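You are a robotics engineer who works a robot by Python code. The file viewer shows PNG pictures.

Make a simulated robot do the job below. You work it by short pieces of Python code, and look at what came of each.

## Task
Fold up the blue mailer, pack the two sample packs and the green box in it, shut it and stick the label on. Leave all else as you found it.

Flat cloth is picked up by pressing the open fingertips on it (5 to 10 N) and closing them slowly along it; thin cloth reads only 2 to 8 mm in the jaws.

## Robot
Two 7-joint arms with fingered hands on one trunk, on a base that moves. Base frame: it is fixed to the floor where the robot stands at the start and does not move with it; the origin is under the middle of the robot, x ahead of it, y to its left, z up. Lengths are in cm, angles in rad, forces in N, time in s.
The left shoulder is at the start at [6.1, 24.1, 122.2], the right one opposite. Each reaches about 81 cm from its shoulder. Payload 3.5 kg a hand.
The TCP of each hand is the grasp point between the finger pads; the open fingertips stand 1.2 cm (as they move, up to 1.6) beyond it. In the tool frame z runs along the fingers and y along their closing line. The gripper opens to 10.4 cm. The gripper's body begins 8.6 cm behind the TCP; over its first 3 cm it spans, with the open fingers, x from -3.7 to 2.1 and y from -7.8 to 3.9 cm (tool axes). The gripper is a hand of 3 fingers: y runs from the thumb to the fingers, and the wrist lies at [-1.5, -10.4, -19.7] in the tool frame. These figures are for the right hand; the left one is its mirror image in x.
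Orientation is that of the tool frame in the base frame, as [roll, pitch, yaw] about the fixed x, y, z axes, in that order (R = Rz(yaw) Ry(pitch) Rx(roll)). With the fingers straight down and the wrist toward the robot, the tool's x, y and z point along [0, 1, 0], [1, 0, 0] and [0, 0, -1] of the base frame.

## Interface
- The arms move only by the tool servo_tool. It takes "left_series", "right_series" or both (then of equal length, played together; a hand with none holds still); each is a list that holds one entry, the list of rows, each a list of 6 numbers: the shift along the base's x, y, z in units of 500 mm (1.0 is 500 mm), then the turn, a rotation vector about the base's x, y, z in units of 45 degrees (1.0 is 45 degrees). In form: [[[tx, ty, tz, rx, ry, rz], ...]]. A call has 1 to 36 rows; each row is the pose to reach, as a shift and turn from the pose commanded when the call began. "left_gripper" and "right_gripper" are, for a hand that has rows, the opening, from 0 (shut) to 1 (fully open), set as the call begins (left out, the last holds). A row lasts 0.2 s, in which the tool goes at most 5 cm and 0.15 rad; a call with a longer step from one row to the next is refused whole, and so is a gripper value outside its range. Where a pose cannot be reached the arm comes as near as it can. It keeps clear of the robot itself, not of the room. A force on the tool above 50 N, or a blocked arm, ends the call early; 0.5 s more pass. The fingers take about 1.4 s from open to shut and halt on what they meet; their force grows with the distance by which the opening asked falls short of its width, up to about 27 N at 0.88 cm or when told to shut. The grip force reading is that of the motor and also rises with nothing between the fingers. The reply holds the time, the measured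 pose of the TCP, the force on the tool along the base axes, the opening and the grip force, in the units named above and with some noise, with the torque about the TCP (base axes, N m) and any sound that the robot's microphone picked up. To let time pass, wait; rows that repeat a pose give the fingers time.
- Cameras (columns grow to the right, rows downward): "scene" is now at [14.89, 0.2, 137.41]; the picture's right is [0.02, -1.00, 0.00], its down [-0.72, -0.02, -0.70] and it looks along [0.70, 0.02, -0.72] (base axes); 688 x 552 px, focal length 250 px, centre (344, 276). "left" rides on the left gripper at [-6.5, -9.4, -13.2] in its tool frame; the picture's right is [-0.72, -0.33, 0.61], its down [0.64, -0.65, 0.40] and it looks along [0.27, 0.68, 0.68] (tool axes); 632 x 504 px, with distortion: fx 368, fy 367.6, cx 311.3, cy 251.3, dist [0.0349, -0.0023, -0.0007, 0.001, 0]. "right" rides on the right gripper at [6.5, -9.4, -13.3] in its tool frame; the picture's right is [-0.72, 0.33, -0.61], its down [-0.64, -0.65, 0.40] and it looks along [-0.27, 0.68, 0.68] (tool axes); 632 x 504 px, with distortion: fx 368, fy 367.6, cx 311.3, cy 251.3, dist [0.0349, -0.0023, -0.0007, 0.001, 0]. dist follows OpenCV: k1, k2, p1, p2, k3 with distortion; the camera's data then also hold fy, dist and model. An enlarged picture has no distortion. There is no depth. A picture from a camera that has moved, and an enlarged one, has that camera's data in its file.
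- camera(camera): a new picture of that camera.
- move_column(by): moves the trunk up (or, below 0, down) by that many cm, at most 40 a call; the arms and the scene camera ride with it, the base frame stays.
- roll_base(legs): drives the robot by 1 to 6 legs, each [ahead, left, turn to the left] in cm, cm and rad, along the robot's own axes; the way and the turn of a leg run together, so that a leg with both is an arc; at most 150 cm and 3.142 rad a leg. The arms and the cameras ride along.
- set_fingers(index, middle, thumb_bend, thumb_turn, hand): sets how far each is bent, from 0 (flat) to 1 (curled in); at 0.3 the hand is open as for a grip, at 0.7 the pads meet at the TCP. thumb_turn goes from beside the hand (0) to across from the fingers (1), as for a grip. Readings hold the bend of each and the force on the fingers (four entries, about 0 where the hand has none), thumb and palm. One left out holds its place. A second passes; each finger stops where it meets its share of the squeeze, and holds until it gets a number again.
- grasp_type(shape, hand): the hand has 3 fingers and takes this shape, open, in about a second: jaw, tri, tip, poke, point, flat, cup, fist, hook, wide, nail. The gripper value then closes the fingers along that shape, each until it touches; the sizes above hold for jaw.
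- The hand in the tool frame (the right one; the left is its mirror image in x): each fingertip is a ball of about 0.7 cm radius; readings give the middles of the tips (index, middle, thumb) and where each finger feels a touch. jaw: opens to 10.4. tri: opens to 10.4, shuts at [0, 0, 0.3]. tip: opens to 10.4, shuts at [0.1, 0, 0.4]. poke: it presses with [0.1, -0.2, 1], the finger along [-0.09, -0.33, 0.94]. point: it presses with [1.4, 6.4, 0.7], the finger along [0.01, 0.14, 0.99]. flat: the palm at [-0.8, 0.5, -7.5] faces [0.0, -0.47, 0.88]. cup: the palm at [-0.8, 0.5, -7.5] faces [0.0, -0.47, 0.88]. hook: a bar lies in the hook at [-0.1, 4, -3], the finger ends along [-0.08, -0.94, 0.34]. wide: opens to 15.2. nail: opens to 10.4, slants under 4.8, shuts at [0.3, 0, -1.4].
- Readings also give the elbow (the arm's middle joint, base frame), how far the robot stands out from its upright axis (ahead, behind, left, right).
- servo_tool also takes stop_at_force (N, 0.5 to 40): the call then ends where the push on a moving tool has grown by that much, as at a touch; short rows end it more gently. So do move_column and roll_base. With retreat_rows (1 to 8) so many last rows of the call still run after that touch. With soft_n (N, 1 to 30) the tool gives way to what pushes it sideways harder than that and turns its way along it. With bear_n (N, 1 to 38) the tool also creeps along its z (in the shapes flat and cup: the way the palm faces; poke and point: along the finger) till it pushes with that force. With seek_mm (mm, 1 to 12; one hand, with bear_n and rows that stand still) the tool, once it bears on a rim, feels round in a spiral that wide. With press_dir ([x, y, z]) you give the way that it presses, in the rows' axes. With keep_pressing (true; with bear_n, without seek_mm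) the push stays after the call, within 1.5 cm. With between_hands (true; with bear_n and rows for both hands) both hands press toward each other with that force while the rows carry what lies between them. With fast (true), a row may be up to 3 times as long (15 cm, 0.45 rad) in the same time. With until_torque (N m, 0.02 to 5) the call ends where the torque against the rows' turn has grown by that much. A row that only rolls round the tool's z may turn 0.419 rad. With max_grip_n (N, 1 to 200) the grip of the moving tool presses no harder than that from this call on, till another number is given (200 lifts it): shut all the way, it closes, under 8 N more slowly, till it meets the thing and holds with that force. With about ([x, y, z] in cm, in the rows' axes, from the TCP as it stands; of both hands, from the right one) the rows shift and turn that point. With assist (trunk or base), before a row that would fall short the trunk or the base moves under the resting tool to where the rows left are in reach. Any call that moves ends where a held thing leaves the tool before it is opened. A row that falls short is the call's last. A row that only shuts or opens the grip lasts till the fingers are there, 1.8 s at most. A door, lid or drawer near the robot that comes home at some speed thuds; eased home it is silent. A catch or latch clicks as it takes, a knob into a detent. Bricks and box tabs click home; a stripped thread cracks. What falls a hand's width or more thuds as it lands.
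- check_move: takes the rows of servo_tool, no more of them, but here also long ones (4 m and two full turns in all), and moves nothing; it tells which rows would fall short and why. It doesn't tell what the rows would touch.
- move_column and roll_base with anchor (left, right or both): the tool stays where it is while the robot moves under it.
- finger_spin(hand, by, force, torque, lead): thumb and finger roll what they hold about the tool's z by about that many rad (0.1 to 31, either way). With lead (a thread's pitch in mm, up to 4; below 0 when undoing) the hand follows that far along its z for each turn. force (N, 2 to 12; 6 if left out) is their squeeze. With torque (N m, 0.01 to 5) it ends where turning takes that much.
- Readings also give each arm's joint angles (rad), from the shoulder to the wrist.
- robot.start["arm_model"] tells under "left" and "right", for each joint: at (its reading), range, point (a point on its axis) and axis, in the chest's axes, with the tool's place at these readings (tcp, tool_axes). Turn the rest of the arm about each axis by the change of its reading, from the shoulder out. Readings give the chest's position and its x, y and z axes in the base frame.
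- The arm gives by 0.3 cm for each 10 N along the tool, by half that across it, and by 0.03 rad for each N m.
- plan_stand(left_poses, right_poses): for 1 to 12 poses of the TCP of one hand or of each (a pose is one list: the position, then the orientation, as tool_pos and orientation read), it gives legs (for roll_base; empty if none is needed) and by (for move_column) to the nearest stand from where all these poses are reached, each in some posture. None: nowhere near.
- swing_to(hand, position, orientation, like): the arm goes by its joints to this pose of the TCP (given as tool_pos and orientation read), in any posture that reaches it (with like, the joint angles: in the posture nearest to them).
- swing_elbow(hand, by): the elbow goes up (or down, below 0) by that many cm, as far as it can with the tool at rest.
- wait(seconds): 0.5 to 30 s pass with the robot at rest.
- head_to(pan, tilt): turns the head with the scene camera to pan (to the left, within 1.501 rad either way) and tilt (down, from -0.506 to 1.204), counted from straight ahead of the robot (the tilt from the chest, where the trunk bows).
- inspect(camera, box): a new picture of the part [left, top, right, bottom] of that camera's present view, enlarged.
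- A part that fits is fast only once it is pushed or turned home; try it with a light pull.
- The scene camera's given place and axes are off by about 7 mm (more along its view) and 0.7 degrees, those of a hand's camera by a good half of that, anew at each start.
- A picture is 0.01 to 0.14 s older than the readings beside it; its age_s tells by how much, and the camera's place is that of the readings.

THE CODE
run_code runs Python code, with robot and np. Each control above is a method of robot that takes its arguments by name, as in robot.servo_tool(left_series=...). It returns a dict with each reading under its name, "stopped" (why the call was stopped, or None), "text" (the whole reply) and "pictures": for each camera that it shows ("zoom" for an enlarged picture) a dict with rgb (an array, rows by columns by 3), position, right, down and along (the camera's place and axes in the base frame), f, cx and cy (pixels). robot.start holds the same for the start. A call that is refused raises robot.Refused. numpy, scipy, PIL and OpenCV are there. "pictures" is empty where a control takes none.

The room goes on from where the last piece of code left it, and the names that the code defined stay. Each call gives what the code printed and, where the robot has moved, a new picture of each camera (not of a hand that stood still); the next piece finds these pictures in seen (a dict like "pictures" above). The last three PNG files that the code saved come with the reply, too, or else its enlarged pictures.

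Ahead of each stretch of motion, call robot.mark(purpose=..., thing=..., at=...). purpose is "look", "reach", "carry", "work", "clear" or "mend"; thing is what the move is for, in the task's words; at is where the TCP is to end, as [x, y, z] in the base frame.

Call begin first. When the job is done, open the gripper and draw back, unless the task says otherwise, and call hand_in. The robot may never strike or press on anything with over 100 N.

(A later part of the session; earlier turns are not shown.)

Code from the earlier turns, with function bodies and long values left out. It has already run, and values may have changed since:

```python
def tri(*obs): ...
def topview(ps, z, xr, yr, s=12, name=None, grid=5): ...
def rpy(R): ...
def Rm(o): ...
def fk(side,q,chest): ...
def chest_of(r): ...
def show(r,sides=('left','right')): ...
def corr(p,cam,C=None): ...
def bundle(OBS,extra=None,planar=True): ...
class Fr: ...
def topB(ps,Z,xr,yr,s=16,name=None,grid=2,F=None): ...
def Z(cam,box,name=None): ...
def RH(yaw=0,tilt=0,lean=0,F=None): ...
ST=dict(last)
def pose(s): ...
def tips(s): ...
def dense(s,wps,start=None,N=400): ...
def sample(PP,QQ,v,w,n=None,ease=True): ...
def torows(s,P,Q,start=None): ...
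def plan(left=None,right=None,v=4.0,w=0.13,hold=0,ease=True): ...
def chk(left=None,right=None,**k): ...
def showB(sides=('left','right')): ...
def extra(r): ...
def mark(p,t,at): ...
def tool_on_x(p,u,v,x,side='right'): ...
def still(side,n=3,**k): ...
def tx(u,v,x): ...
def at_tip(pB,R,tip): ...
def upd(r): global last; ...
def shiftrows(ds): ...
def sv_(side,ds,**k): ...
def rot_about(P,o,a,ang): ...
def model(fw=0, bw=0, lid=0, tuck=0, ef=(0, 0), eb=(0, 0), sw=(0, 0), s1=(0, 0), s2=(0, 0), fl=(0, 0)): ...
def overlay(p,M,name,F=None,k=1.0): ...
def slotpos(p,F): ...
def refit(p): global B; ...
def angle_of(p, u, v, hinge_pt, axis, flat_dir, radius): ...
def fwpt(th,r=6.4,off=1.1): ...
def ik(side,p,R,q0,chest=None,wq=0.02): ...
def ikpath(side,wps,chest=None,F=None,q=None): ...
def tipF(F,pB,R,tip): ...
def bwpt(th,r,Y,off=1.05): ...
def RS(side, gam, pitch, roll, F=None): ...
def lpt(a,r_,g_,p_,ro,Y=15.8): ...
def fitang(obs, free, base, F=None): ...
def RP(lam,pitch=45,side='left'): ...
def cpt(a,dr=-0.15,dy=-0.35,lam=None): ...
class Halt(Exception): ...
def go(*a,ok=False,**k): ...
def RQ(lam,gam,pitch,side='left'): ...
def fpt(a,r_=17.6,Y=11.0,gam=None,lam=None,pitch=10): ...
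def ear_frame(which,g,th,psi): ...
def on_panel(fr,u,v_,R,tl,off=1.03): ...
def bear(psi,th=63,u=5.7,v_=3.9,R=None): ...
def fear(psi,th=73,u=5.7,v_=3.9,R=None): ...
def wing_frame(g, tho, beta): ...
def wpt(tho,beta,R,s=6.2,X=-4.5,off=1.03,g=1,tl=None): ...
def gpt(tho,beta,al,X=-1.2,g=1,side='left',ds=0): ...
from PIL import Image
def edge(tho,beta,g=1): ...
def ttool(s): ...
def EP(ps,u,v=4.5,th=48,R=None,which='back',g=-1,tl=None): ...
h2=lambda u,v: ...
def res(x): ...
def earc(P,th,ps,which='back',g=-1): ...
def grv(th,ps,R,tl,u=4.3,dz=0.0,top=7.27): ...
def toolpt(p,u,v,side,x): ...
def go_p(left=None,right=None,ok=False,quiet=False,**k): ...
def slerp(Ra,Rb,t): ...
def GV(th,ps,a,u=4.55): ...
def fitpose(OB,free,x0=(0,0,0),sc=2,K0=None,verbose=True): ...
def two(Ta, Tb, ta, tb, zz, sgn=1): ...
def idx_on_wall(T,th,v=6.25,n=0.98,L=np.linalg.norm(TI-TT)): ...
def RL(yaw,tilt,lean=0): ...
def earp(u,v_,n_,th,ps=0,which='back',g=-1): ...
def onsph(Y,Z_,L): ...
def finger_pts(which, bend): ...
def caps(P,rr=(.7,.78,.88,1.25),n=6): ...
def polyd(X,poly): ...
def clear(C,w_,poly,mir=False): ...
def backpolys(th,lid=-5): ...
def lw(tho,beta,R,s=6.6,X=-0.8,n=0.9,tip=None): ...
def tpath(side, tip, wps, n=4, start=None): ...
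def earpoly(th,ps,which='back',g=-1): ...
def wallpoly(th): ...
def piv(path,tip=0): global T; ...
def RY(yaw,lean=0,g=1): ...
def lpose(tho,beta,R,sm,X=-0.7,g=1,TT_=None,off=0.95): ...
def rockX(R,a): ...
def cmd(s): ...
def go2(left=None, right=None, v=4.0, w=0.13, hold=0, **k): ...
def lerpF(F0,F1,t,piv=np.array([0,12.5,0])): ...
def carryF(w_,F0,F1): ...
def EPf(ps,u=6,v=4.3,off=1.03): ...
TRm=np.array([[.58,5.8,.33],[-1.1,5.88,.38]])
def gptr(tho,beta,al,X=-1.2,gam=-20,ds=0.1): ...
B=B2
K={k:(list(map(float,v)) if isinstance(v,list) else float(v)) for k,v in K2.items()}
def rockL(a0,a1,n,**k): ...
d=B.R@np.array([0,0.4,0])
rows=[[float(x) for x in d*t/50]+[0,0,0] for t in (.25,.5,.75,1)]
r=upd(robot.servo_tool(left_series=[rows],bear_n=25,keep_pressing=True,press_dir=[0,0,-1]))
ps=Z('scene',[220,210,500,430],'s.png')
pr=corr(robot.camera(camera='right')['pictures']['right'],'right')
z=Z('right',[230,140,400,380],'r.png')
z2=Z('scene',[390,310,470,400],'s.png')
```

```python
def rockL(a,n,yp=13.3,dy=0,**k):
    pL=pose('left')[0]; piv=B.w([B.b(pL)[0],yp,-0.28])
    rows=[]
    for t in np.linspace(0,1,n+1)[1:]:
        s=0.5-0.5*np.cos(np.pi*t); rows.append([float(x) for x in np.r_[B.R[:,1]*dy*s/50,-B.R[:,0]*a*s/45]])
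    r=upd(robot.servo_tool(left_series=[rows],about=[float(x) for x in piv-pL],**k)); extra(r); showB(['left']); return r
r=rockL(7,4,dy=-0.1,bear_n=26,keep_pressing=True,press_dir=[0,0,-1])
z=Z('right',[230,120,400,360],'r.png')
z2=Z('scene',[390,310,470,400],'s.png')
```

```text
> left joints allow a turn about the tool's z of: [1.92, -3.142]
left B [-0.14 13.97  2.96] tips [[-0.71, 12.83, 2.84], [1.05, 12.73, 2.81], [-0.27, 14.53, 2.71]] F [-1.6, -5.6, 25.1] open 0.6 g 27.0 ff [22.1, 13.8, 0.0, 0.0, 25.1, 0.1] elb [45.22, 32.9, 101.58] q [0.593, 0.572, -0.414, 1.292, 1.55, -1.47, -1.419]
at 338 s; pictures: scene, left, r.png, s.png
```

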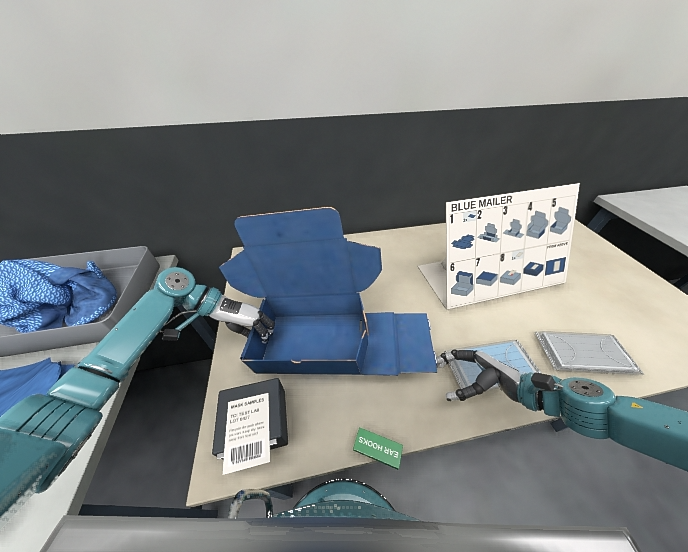

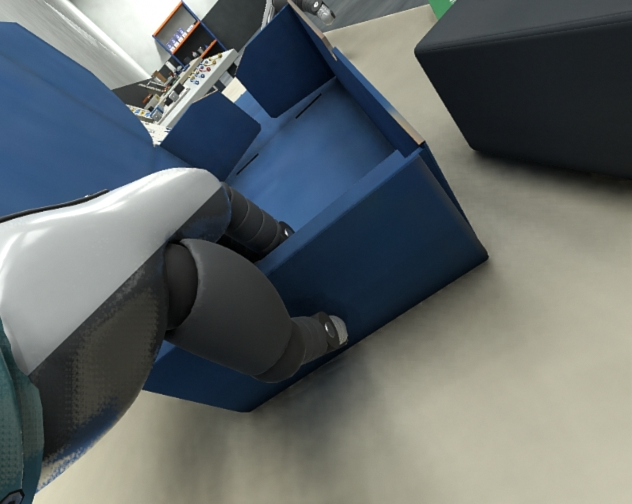

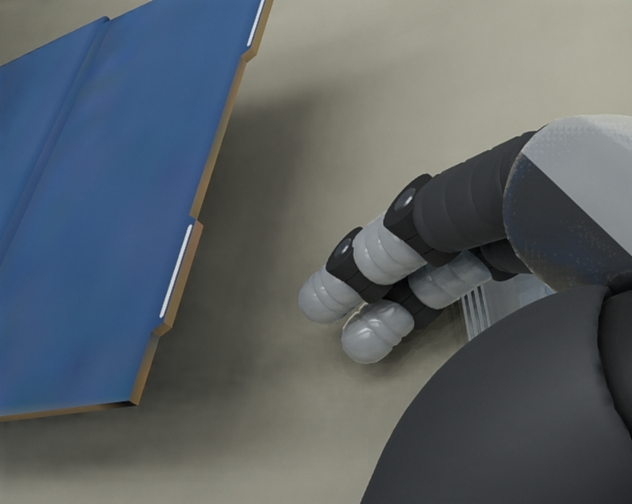

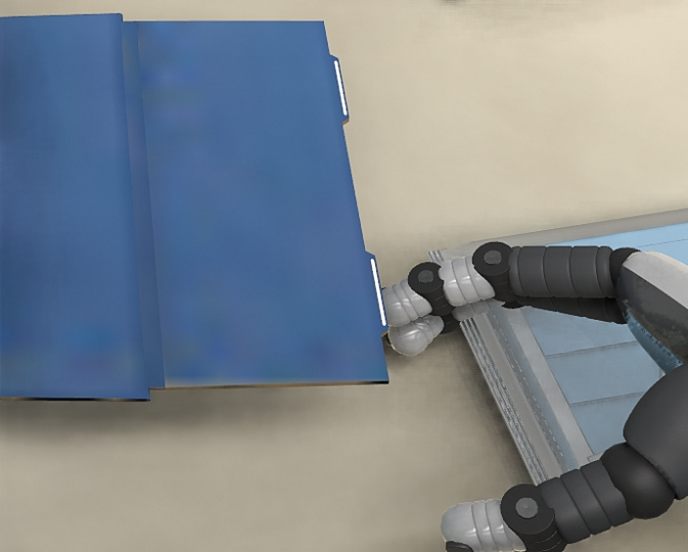

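```python
e=tri((z2,387,381),(z,130,402)); print('edge front corner',B.b(e[0]).round(2),e[1])
Bs=Fr(*B.w([0,0.45,0])[:2],B.h,B.o[2]); B=Bs
Ri2=RS('right',-12,26,14)
ins=at_tip(np.array([-0.6,-26.6,2.9]),Ri2,TRm[0])
mark('reach','under the right side wall of the blue mailer',ins[0])
r=go(right=[ins],v=2.0,right_gripper=0.69)
mark('work','set the blue mailer flat again, its right side wall resting on the fingers',pose('left')[0]-B.R@[0,.8,0])
r=rockL(-15,6,yp=12.95,bear_n=20,keep_pressing=True,press_dir=[0,0,-1])
showB(['right'])
ps=Z('scene',[220,210,500,430],'s.png')
pr=corr(robot.camera(camera='right')['pictures']['right'],'right'); Image.fromarray(pr['rgb']).save('r.png')
```

```text
edge front corner [ -7.29 -27.57   6.43] [0.03, 0.03]
  > right joints allow a turn about the tool's z of: [0.175, -2.094]
right B [ -6.24 -27.45   3.65] tips [[-0.58, -26.36, 2.83], [-0.73, -27.12, 1.28], [-12.1, -27.9, 4.95]] F [-0.2, 0.7, 0.3] open 9.68 g 0.0 ff [0.0, 0.0, 0.0, 0.0, 0.0, 0.1] elb [40.65, -57.58, 110.34] q [0.412, 1.183, -1.114, 1.82, -0.379, 0.234, 2.623]
  > left joints allow a turn about the tool's z of: [2.269, -2.793]
left B [-0.01 13.01  2.94] tips [[-0.58, 12.11, 2.54], [1.2, 12.02, 2.64], [-0.11, 13.83, 2.76]] F [-0.3, 0.4, 20.0] open 0.56 g 26.7 ff [19.1, 10.7, 0.0, 0.0, 29.2, 0.0] elb [46.08, 32.82, 102.02] q [0.635, 0.583, -0.539, 1.477, 1.307, -1.457, -1.173]
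right B [ -6.19 -27.48   3.67] tips [[-0.59, -26.4, 2.79], [-0.69, -27.17, 1.27], [-12.05, -27.91, 5.0]] F [-0.3, 0.0, -0.2] open 9.62 g 0.0 ff [0.8, 0.1, 0.1, 0.0, 0.0, 0.0] elb [40.69, -57.62, 110.59] q [0.414, 1.187, -1.115, 1.82, -0.377, 0.234, 2.627]
at 341 s; pictures: scene, right, left, s.png, r.png
```

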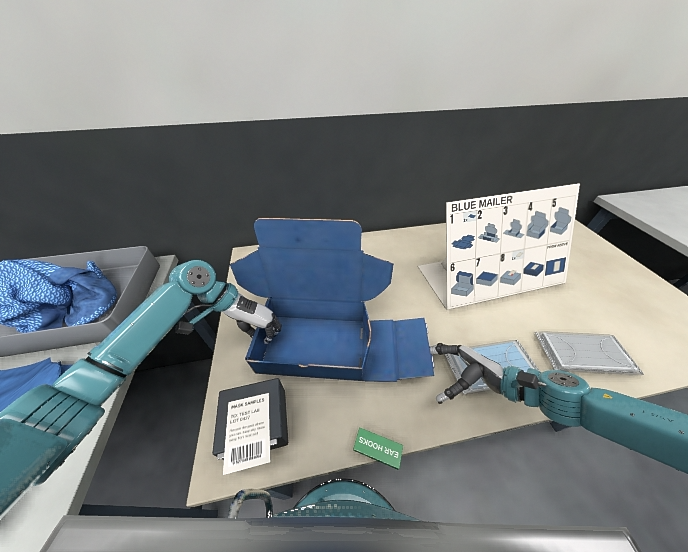

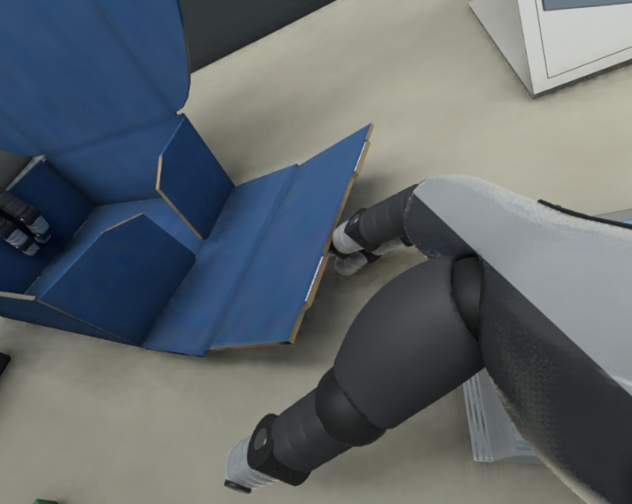

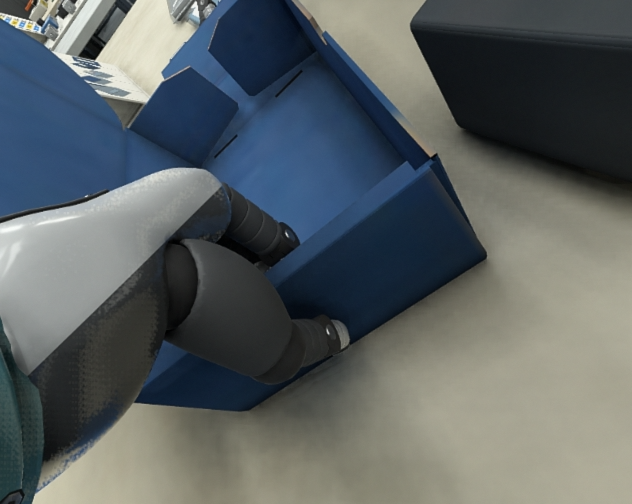

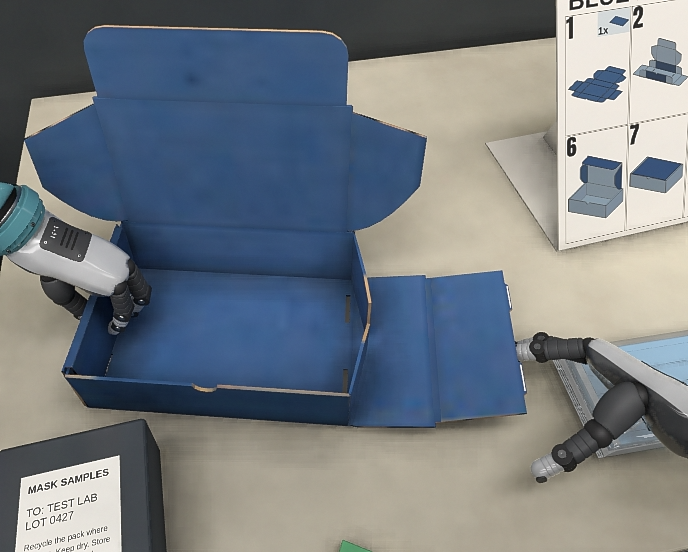

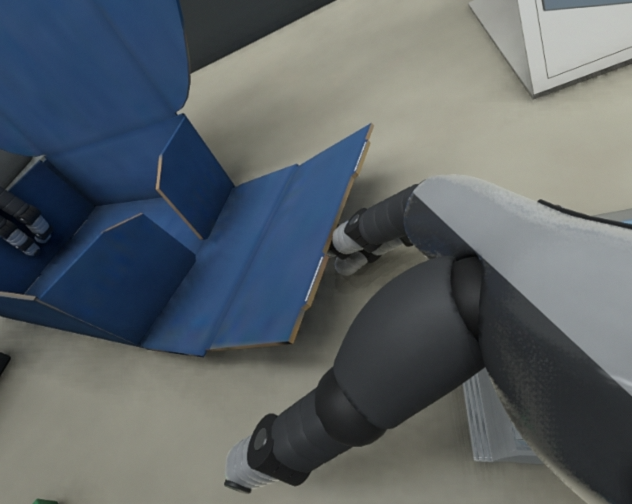

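```python
for nm,a,b in(('edge back',(ps,502,270.5),(pr,371,124)),('edge front',(ps,526,413),(pr,290,341)),('spine back',(ps,425,275),(pr,296,164)),('spine front',(ps,435,426),(pr,203,353)),('back top',(ps,355,231),(pr,181,115)),('front top',(ps,349,395),(pr,36,297)),('crease back',(ps,361,277),(pr,235,187)),('crease front',(ps,351,424),(pr,141,345))):
    t=tri(a,b); print(nm,B.b(t[0]).round(2),t[1])
print(ttool('right').round(2))
K['sw']=[10,90]; K['s1']=[7,90]; K['s2']=[7,90]
overlay(ps,model(**K),'s.png',k=2); overlay(pr,model(**K),'r.png',k=2)
```

```text
edge back [  7.71 -27.8    4.68] [0.1, 0.1]
edge front [ -7.29 -27.83   4.61] [0.04, 0.04]
spine back [  8.39 -20.19   1.94] [0.11, 0.11]
spine front [ -7.92 -20.24   1.84] [0.0, 0.0]
back top [  8.85 -12.1    8.16] [0.22, 0.22]
front top [ -8.34 -12.08   7.92] [0.01, 0.01]
crease back [  7.86 -13.18   1.07] [0.37, 0.37]
crease front [ -7.89 -12.64   0.55] [0.06, 0.06]
[[ 0.59  5.73  0.29]
 [-1.11  5.9   0.3 ]
 [ 0.06 -6.02  0.12]]
at 341 s; pictures: s.png, r.png
```

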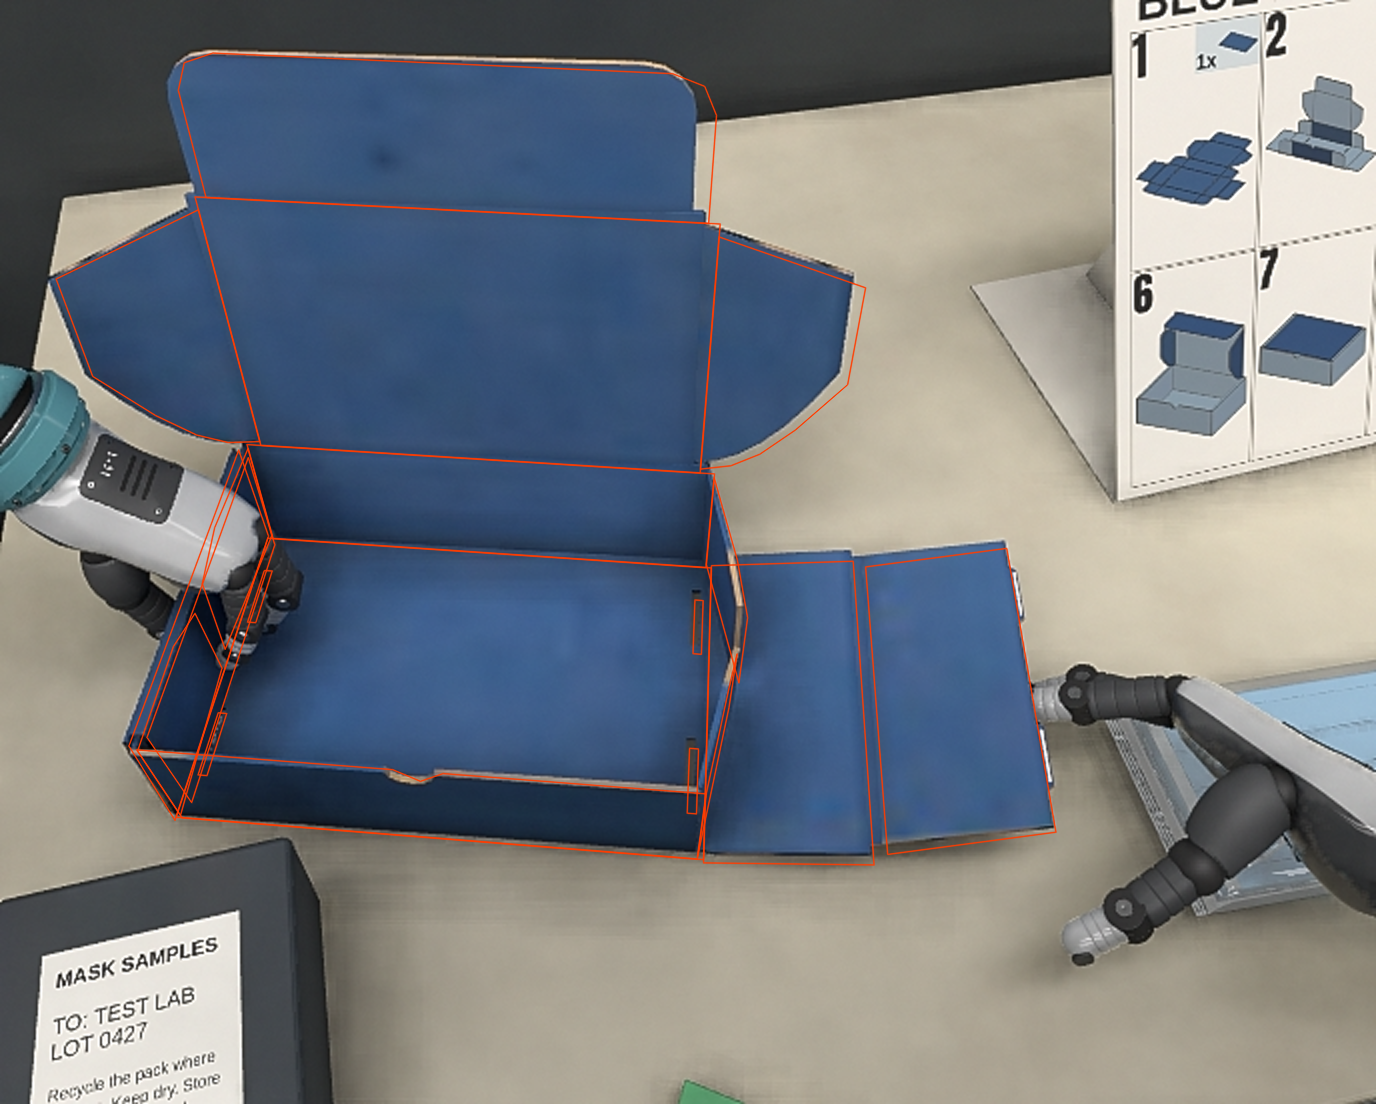

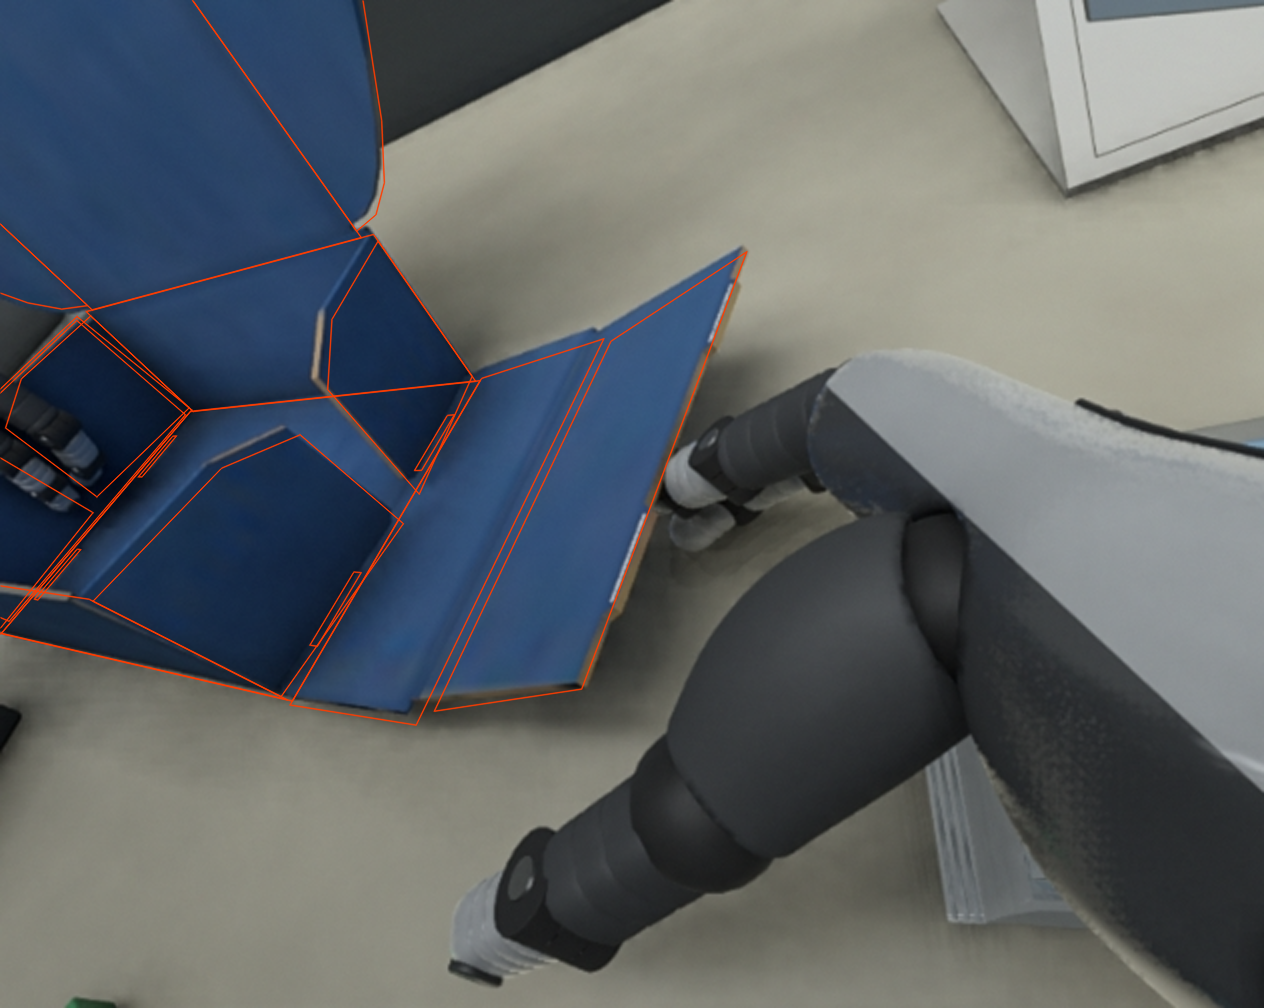

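```python
TRn=np.array([[.59,5.78,.3],[-1.11,5.9,.33]])
Rg=RS('right',-20,24,0)
def WP(tho,beta,R,s=5.9,X=-1.0): return on_panel(wing_frame(-1,tho,beta),s,X,R,[TRn[0]],1.0)
W=[WP(a,12,slerp(Ri2,Rg,t),s) for a,t,s in((20,.2,6.0),(28,.4,6.0),(36,.6,6.0),(44,.8,6.1),(52,1,6.2),(57,1,6.3))]
for w_ in W: print(B.b(w_[0]+TRn@w_[1].T).round(1).tolist())
mark('work','raise the right side wall',W[-1][0])
r=go(right=W,v=1.6,ok=True)
showB(['left'])
ps=Z('scene',[220,210,500,430],'s.png')
```

```text
[[-1.0, -26.3, 5.3], [-1.0, -27.0, 3.8]]
[[-1.0, -25.4, 7.1], [-0.9, -26.1, 5.6]]
[[-1.0, -24.3, 8.8], [-0.8, -25.0, 7.3]]
[[-1.0, -23.0, 10.4], [-0.8, -23.6, 8.9]]
[[-1.0, -21.5, 11.9], [-0.7, -22.1, 10.3]]
[[-1.0, -20.5, 12.7], [-0.7, -21.0, 11.1]]
  > right joints allow a turn about the tool's z of: [0.175, -5.934]
right B [ -6.42 -23.22  12.52] tips [[-0.47, -20.84, 13.09], [-0.82, -21.38, 11.38], [-12.13, -25.15, 12.53]] F [0.2, -1.6, -1.5] open 9.87 g 0.1 ff [1.7, 0.1, 0.1, 0.0, 0.1, 0.0] elb [42.28, -57.62, 111.7] q [0.56, 1.201, -1.101, 1.937, -0.459, 0.379, 2.616]
left B [-0.12 13.25  2.81] tips [[-0.82, 12.69, 2.45], [0.98, 12.52, 2.53], [-0.17, 14.5, 2.52]] F [-0.5, 4.8, 20.2] open 0.57 g 26.8 ff [19.8, 10.5, 0.0, 0.0, 30.7, 0.0] elb [45.91, 33.15, 101.82] q [0.635, 0.585, -0.538, 1.473, 1.307, -1.459, -1.176]
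at 343 s; pictures: scene, right, s.png
```

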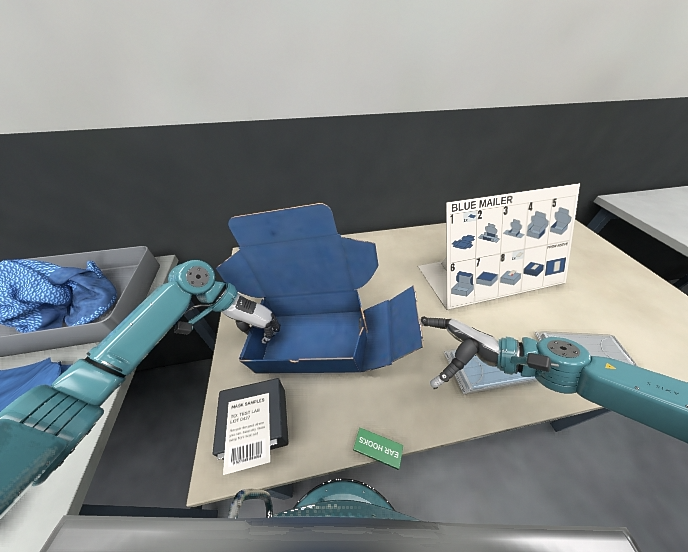

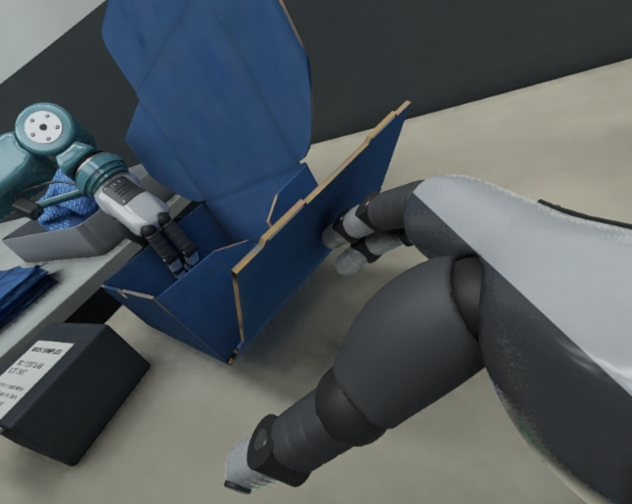

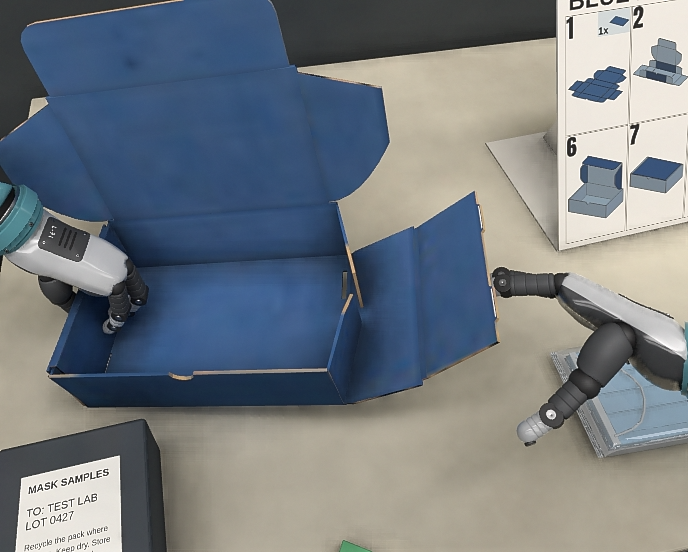

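```python
pr=corr(seen['right'],'right')
P={}
for nm,a,b in(('edge back',(ps,475,191),(pr,409,101)),('edge front',(ps,497,342),(pr,233,270)),('spine front',(ps,421,386),(pr,240,345)),('back top',(ps,338,202),(pr,305,161)),('front top R',(ps,328,371),(pr,157,300)),('front top L',(ps,50,375),(pr,106,287)),('crease front',(ps,347,403),(pr,228,364))):
    t=tri(a,b); P[nm]=B.b(t[0]); print(nm,P[nm].round(2),t[1])
ang=lambda a,b:np.degrees(np.arctan2((P[b]-P[a])[2],-(P[b]-P[a])[1]))
print('tilt',ang('front top L','front top R'),'outer',ang('crease front','spine front'),'inner',ang('spine front','edge front'))
pl=corr(robot.camera(camera='left')['pictures']['left'],'left'); Image.fromarray(pl['rgb']).save('l.png')
z2=Z('scene',[330,280,430,380],'s.png')
```

```text
edge back [  7.74 -22.63  16.84] [0.01, 0.01]
edge front [ -7.32 -22.56  16.81] [0.04, 0.04]
spine front [ -7.94 -17.81  10.16] [0.15, 0.15]
back top [  8.84 -10.21  12.89] [0.0, 0.0]
front top R [ -8.45 -10.16  12.32] [0.02, 0.02]
front top L [-8.22 14.29  6.86] [0.07, 0.07]
crease front [ -7.97 -12.01   5.34] [0.05, 0.05]
tilt 12.584893159992925 outer 39.69930321775122 inner 54.42620574769733
at 343 s; pictures: l.png, s.png
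```

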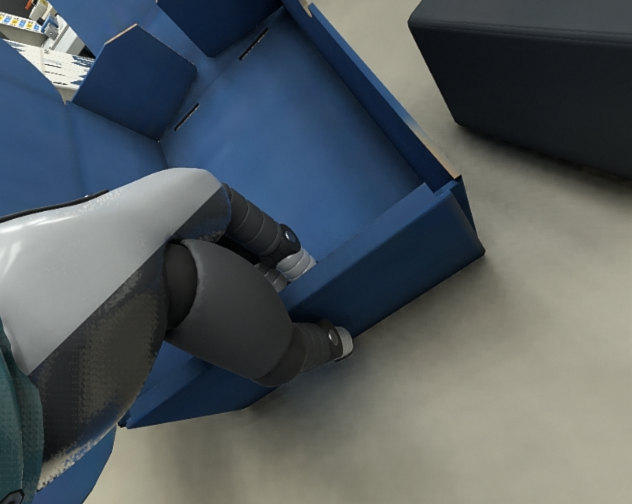

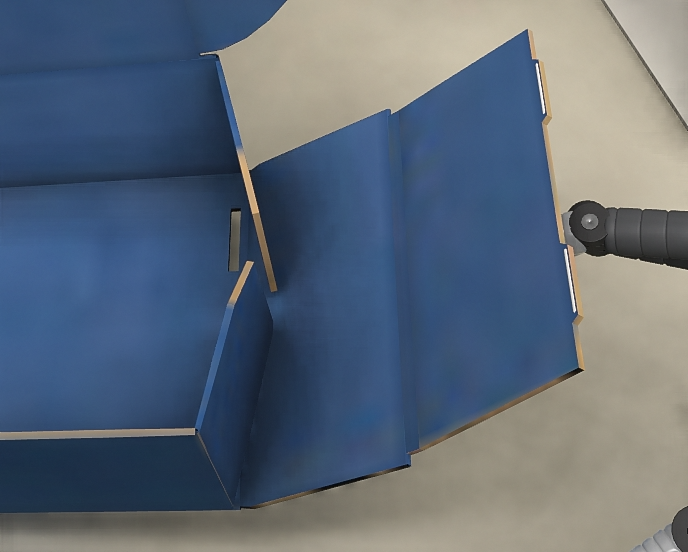

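```python
mark('work','hold the blue mailer flat while its right side wall folds',pose('left')[0]-B.R@[0,1.0,.2])
r=rockL(-20,8,yp=13.0,bear_n=22,keep_pressing=True,press_dir=[0,0,-1])
showB(['right']); print(ST['left_touch'],ST['right_touch'])
ps=Z('scene',[220,210,500,430],'s.png')
pr=corr(robot.camera(camera='right')['pictures']['right'],'right'); Image.fromarray(pr['rgb']).save('r.png')
```

```text
> left joints allow a turn about the tool's z of: [2.269, -2.967]
left B [-0.06 12.14  2.69] tips [[-0.69, 11.83, 2.43], [1.04, 11.63, 2.35], [-0.06, 13.55, 2.86]] F [-1.3, 9.5, 21.4] open 0.89 g 27.5 ff [25.0, 13.1, 0.0, 0.0, 47.6, 0.0] elb [48.3, 31.31, 102.24] q [0.724, 0.525, -0.719, 1.569, 1.012, -1.55, -0.934]
right B [ -6.38 -23.19  12.39] tips [[-1.87, -20.9, 12.81], [-0.78, -21.34, 11.25], [-12.09, -25.13, 12.4]] F [0.2, -0.5, 1.0] open 9.39 g 0.1 ff [0.8, 0.1, 0.0, 0.1, 0.0, 0.0] elb [42.28, -57.62, 111.7] q [0.562, 1.199, -1.101, 1.936, -0.459, 0.38, 2.616]
[[-0.63, 0.13, 0.29], [1.45, 0.4, 0.68], [-0.09, -2.23, -3.36]] [[0.99, 5.77, 0.99], None, None]
at 346 s; pictures: scene, right, left, s.png, r.png
```

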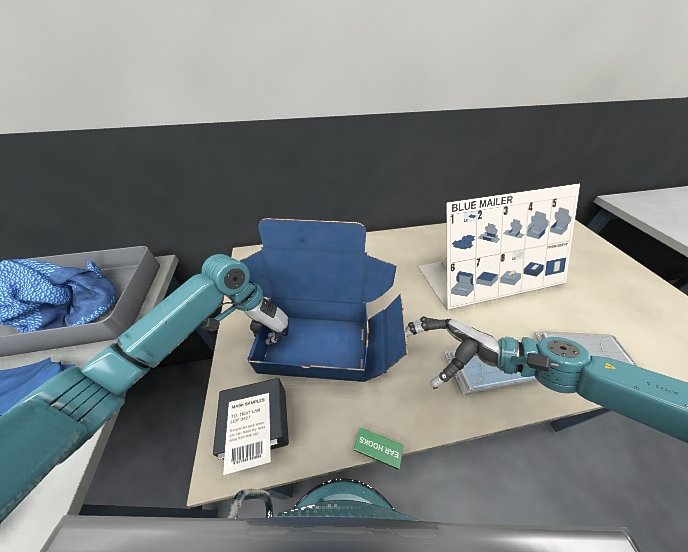

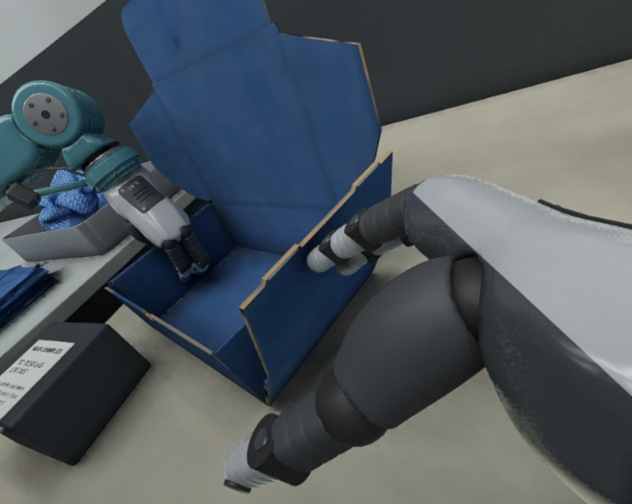

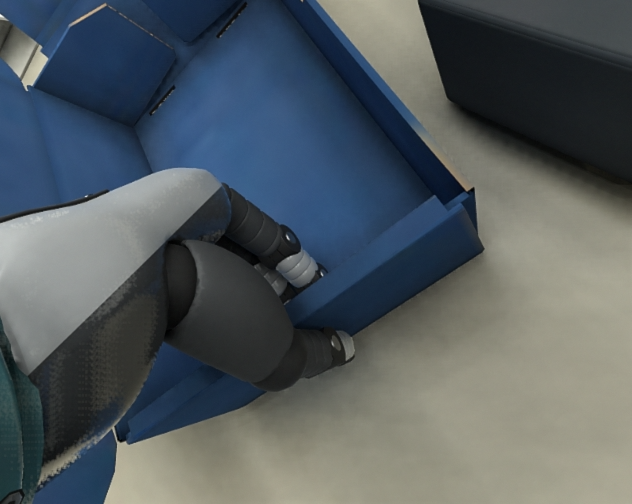

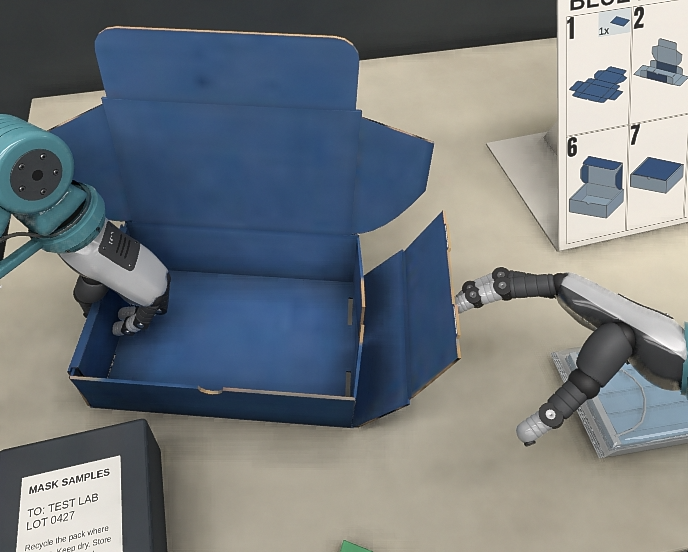

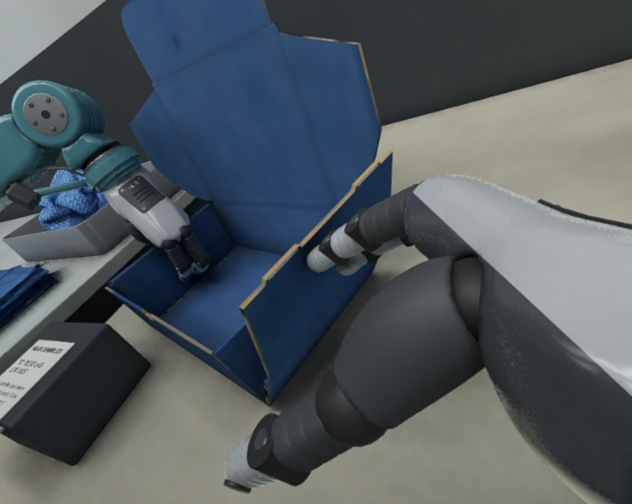

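```python
p=Z('scene',[200,190,460,400]); refit(p)
P={}
for nm,a,b in(('edge back',(ps,443,211),(pr,390,151)),('edge front',(ps,457,358),(pr,241,306)),('spine front',(ps,408,402),(pr,265,381)),('front top R',(ps,353,398),(pr,213,354)),('front top L',(ps,69,376),(pr,108,289)),('crease front',(ps,355,426),(pr,268,403))):
    t=tri(a,b); P[nm]=B.b(t[0]); print(nm,P[nm].round(2),t[1])
print('tilt',ang('front top L','front top R'),'outer',ang('crease front','spine front'),'inner',ang('spine front','edge front'))
print(ttool('right').round(2)); showB(['right']); print(ST['right_finger bends'] if 'right_finger bends' in ST else [k for k in ST if k.startswith('right')])
```

```text
slots seen {}
edge back [  7.76 -20.17  13.75] [0.01, 0.01]
edge front [ -7.19 -20.13  13.68] [0.06, 0.06]
spine front [ -7.85 -17.19   6.27] [0.02, 0.02]
front top R [ -8.36 -12.38   7.33] [0.05, 0.05]
front top L [-8.36 12.49  7.17] [0.1, 0.1]
crease front [ -7.84 -12.95   0.26] [0.03, 0.03]
tilt 0.37052907639039956 outer 54.80895618303472 inner 68.35579654655362
[[ 0.63  5.03  0.38]
 [-1.11  5.9   0.3 ]
 [ 0.06 -6.02  0.12]]
right B [ -6.38 -23.19  12.39] tips [[-1.87, -20.9, 12.81], [-0.78, -21.34, 11.25], [-12.09, -25.13, 12.4]] F [0.2, -0.5, 1.0] open 9.39 g 0.1 ff [0.8, 0.1, 0.0, 0.1, 0.0, 0.0] elb [42.28, -57.62, 111.7] q [0.562, 1.199, -1.101, 1.936, -0.459, 0.38, 2.616]
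['right_tool_pos', 'right_orientation', 'right_contact_force', 'right_wrist_torque', 'right_opening', 'right_gripper_force', 'right_shape', 'right_bend', 'right_finger forces', 'right_fingertips', 'right_joint angles', 'right_elbow', "right joints allow a turn about the tool's z of", 'right_mean force', 'right_touch', 'right_still pressing with']
at 348 s; pictures: 467_zoom.png
```

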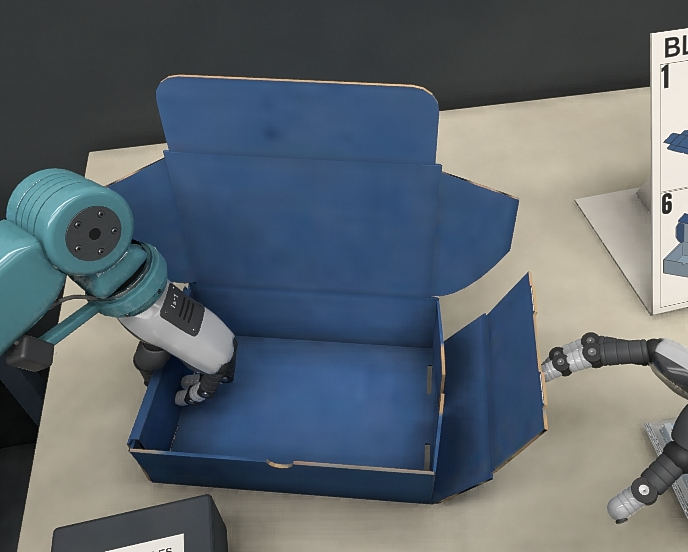

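```python
import linecache
ks=[k for k in linecache.cache if k.startswith('code') and k[4:].isdigit()]
ks.sort(key=lambda k:int(k[4:]))
print(ks[0],ks[-1],len(ks))
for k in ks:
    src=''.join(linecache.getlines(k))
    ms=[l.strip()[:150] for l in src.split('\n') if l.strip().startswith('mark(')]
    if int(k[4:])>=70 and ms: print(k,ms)
```

```text
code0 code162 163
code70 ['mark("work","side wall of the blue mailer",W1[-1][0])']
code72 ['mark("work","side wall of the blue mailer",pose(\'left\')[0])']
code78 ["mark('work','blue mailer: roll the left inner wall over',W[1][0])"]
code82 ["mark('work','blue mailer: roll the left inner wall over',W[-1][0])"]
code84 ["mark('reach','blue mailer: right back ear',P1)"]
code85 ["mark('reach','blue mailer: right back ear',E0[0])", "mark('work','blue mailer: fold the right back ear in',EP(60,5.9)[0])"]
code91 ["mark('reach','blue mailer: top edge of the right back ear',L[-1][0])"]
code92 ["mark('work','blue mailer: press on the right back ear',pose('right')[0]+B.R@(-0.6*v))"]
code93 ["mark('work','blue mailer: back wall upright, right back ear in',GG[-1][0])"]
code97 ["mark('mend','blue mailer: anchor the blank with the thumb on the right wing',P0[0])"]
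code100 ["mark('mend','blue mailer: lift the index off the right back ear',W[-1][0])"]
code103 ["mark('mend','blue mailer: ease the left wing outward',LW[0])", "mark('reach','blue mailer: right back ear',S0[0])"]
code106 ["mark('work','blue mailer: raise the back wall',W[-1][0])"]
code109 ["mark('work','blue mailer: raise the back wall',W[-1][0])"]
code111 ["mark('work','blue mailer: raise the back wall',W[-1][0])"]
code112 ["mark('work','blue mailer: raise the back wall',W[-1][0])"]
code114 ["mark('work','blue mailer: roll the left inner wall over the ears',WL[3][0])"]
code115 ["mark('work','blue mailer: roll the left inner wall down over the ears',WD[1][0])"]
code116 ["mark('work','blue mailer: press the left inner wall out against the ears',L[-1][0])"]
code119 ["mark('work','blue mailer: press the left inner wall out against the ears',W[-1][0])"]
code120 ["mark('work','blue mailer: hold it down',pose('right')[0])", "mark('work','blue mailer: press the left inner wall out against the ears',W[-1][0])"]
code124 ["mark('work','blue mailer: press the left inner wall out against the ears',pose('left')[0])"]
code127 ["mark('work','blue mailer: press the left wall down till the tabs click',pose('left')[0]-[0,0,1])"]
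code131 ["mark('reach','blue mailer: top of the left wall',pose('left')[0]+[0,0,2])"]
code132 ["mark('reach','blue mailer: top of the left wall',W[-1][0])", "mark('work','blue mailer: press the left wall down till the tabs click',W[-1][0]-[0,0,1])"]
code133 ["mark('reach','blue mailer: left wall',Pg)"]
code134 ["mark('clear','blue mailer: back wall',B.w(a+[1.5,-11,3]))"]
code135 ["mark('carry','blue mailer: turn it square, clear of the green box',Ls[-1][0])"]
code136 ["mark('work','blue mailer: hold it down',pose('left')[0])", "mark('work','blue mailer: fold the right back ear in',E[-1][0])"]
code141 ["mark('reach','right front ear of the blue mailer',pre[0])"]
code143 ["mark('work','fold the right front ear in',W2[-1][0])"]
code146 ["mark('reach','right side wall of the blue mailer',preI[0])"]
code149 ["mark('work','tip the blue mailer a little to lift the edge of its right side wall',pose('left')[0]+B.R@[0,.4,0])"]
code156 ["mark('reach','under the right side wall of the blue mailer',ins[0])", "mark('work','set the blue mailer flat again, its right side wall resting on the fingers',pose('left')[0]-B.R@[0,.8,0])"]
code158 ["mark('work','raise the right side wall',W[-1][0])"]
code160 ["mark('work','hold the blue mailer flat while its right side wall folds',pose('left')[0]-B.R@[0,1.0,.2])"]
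at 348 s; pictures: none, as the robot has not moved
```

```python
RYr=lambda y,l:RY(y,l,g=-1)
sch=[(63,14,slerp(Rg,RYr(20,68),.55),4.7,-.4),(72,15,RYr(22,68),4.8,0),(81,17,RYr(28,64),5.0,.4),(88,22,RYr(35,57),5.1,.7),(90,35,RYr(43,46),5.3,.8),(90,50,RYr(53,33),5.5,.8),(90,65,RYr(64,21),5.7,.8),(90,80,RYr(76,10),5.9,.8),(90,96,RYr(88,1),6.0,.8),(90,116,RYr(90,0),6,.8),(90,136,RYr(90,0),6,.8)]
WR=[lpose(a,b,R,s,X=X,g=-1,TT_=TRn) for a,b,R,s,X in sch]
T3=np.r_[TRn,[[0,-6,.15]]]
print(B.b(tips('right')).round(1).tolist())
for w_ in WR: print(B.b(w_[0]+T3@w_[1].T).round(1).tolist())
ikpath('right',WR)
r=chk(right=WR,v=2.0,w=.12)
```

```text
[[-1.9, -20.9, 12.8], [-0.8, -21.3, 11.3], [-12.1, -25.1, 12.4]]
[[-0.9, -18.8, 13.3], [-0.4, -19.3, 11.8], [-12.0, -21.8, 10.7]]
[[-0.7, -16.5, 14.2], [0.0, -17.1, 12.8], [-11.4, -18.5, 9.7]]
[[-0.5, -14.0, 14.9], [0.4, -14.6, 13.5], [-10.6, -16.8, 9.5]]
[[-0.4, -11.6, 14.8], [0.7, -12.3, 13.7], [-9.7, -15.6, 8.8]]
[[-0.4, -9.6, 14.3], [0.8, -10.4, 13.4], [-8.7, -15.6, 8.3]]
[[-0.6, -8.1, 13.3], [0.8, -8.9, 12.8], [-7.2, -16.4, 8.1]]
[[-0.8, -7.0, 11.9], [0.8, -7.6, 11.7], [-5.4, -17.2, 8.2]]
[[-0.9, -6.4, 10.4], [0.8, -6.6, 10.3], [-3.2, -17.8, 8.5]]
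[[-0.9, -6.2, 8.6], [0.8, -6.2, 8.6], [-0.7, -18.0, 8.6]]
[[-0.9, -6.4, 6.5], [0.8, -6.3, 6.4], [-0.3, -18.2, 6.6]]
[[-0.9, -7.3, 4.5], [0.8, -7.2, 4.5], [-0.3, -19.1, 4.7]]
tcp [ -6.3 -20.6  11.9] err 0.0 0 q [ 0.2   1.06 -0.78  1.98 -0.44  0.25  2.34] elb [-32. -59.  27.] wr [-13. -41.  17.] d 37
tcp [ -5.9 -17.8  11.8] err 0.0 0 q [ 0.02  0.85 -0.6   1.98 -0.5   0.22  2.14] elb [-35. -56.  22.] wr [-15. -38.  14.] d 37
tcp [ -5.3 -15.7  12.1] err 0.0 0 q [ 0.14  0.85 -0.71  1.99 -0.57  0.17  2.12] elb [-33. -55.  22.] wr [-14. -36.  15.] d 37
tcp [ -4.8 -13.9  11.8] err 0.0 0 q [ 0.34  0.88 -0.92  1.99 -0.64  0.08  2.11] elb [-29. -56.  23.] wr [-12. -34.  16.] d 36
tcp [ -4.3 -12.8  11.4] err 0.0 0 q [ 0.77  0.95 -1.37  2.02 -0.57 -0.07  2.03] elb [-23. -56.  28.] wr [-11. -33.  19.] d 36
tcp [ -3.6 -12.4  10.8] err 0.0 0 q [ 1.3   0.9  -1.88  2.03 -0.39 -0.17  1.89] elb [-17. -55.  35.] wr [ -9. -31.  22.] d 35
tcp [ -2.8 -12.2  10.3] err 0.0 0 q [ 1.67  0.72 -2.22  1.99 -0.28 -0.15  1.84] elb [-12. -51.  41.] wr [ -6. -29.  25.] d 37
tcp [ -1.7 -12.1   9.7] err 0.0 0 q [ 1.88  0.5  -2.41  1.88 -0.26 -0.01  1.86] elb [ -9. -45.  47.] wr [ -3. -26.  27.] d 39
tcp [ -0.5 -12.    8.8] err 0.0 0 q [ 1.94  0.32 -2.48  1.72 -0.29  0.2   1.86] elb [ -8. -40.  49.] wr [  1. -23.  28.] d 42
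tcp [ -0.3 -12.2   6.8] err 0.0 0 q [ 1.88  0.3  -2.47  1.66 -0.31  0.23  1.82] elb [ -8. -40.  47.] wr [  1. -23.  26.] d 44
tcp [ -0.3 -13.1   4.8] err 0.0 0 q [ 1.82  0.33 -2.47  1.63 -0.33  0.23  1.79] elb [ -8. -40.  45.] wr [  1. -24.  25.] d 44
21 rows: every row is in reach
right fingertips at the last pose, as now bent (base frame): [[70.5, -5.0, 84.8], [72.2, -4.3, 84.9], [71.0, -16.2, 85.1]]
at 350 s; pictures: scene
```

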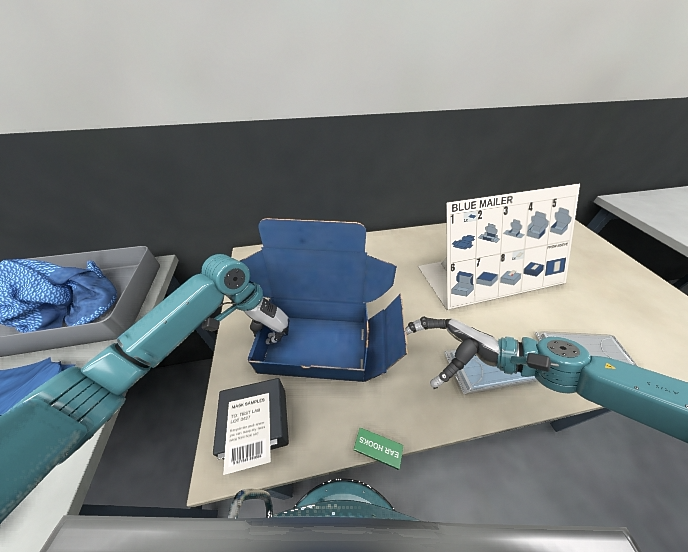

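```python
mark('work','right side wall up and its inner wall over the ears',WR[5][0])
r=go(right=WR[:6],v=1.6,w=.11,ok=True); print(ST['right_touch'],ttool('right').round(2)); showB(['left'])
K.update(sw=[90,90],s1=[25,90],s2=[25,90],ef=[90,90],eb=[90,90])
ps=Z('scene',[220,210,500,430]); overlay(ps,model(**K),'s.png',k=2)
pl=corr(robot.camera(camera='left')['pictures']['left'],'left'); Image.fromarray(pl['rgb']).save('l.png')
```

```text
> right joints allow a turn about the tool's z of: [2.618, -5.061]
right B [ -3.53 -12.32  10.94] tips [[-0.81, -8.14, 13.13], [0.92, -8.68, 12.99], [-7.17, -16.26, 8.21]] F [0.4, -0.9, 1.3] open 9.65 g 0.0 ff [0.5, 1.7, 0.0, 0.0, 0.1, 0.1] elb [54.15, -52.04, 114.63] q [1.304, 0.895, -1.874, 2.037, -0.377, -0.166, 1.873]
[[0.7, 5.41, 1.19], [-0.75, 6.21, 1.13], None] [[ 0.61  5.39  0.45]
 [-1.09  6.    0.28]
 [ 0.06 -6.02  0.12]]
left B [-0.06 12.13  2.67] tips [[-0.69, 11.82, 2.41], [1.16, 11.4, 2.26], [-0.06, 13.54, 2.84]] F [-1.6, 7.2, 21.0] open 0.89 g 27.0 ff [25.2, 12.6, 0.1, 0.0, 46.5, 0.1] elb [48.29, 31.26, 102.32] q [0.724, 0.524, -0.719, 1.567, 1.012, -1.55, -0.934]
at 355 s; pictures: scene, right, s.png, l.png
```

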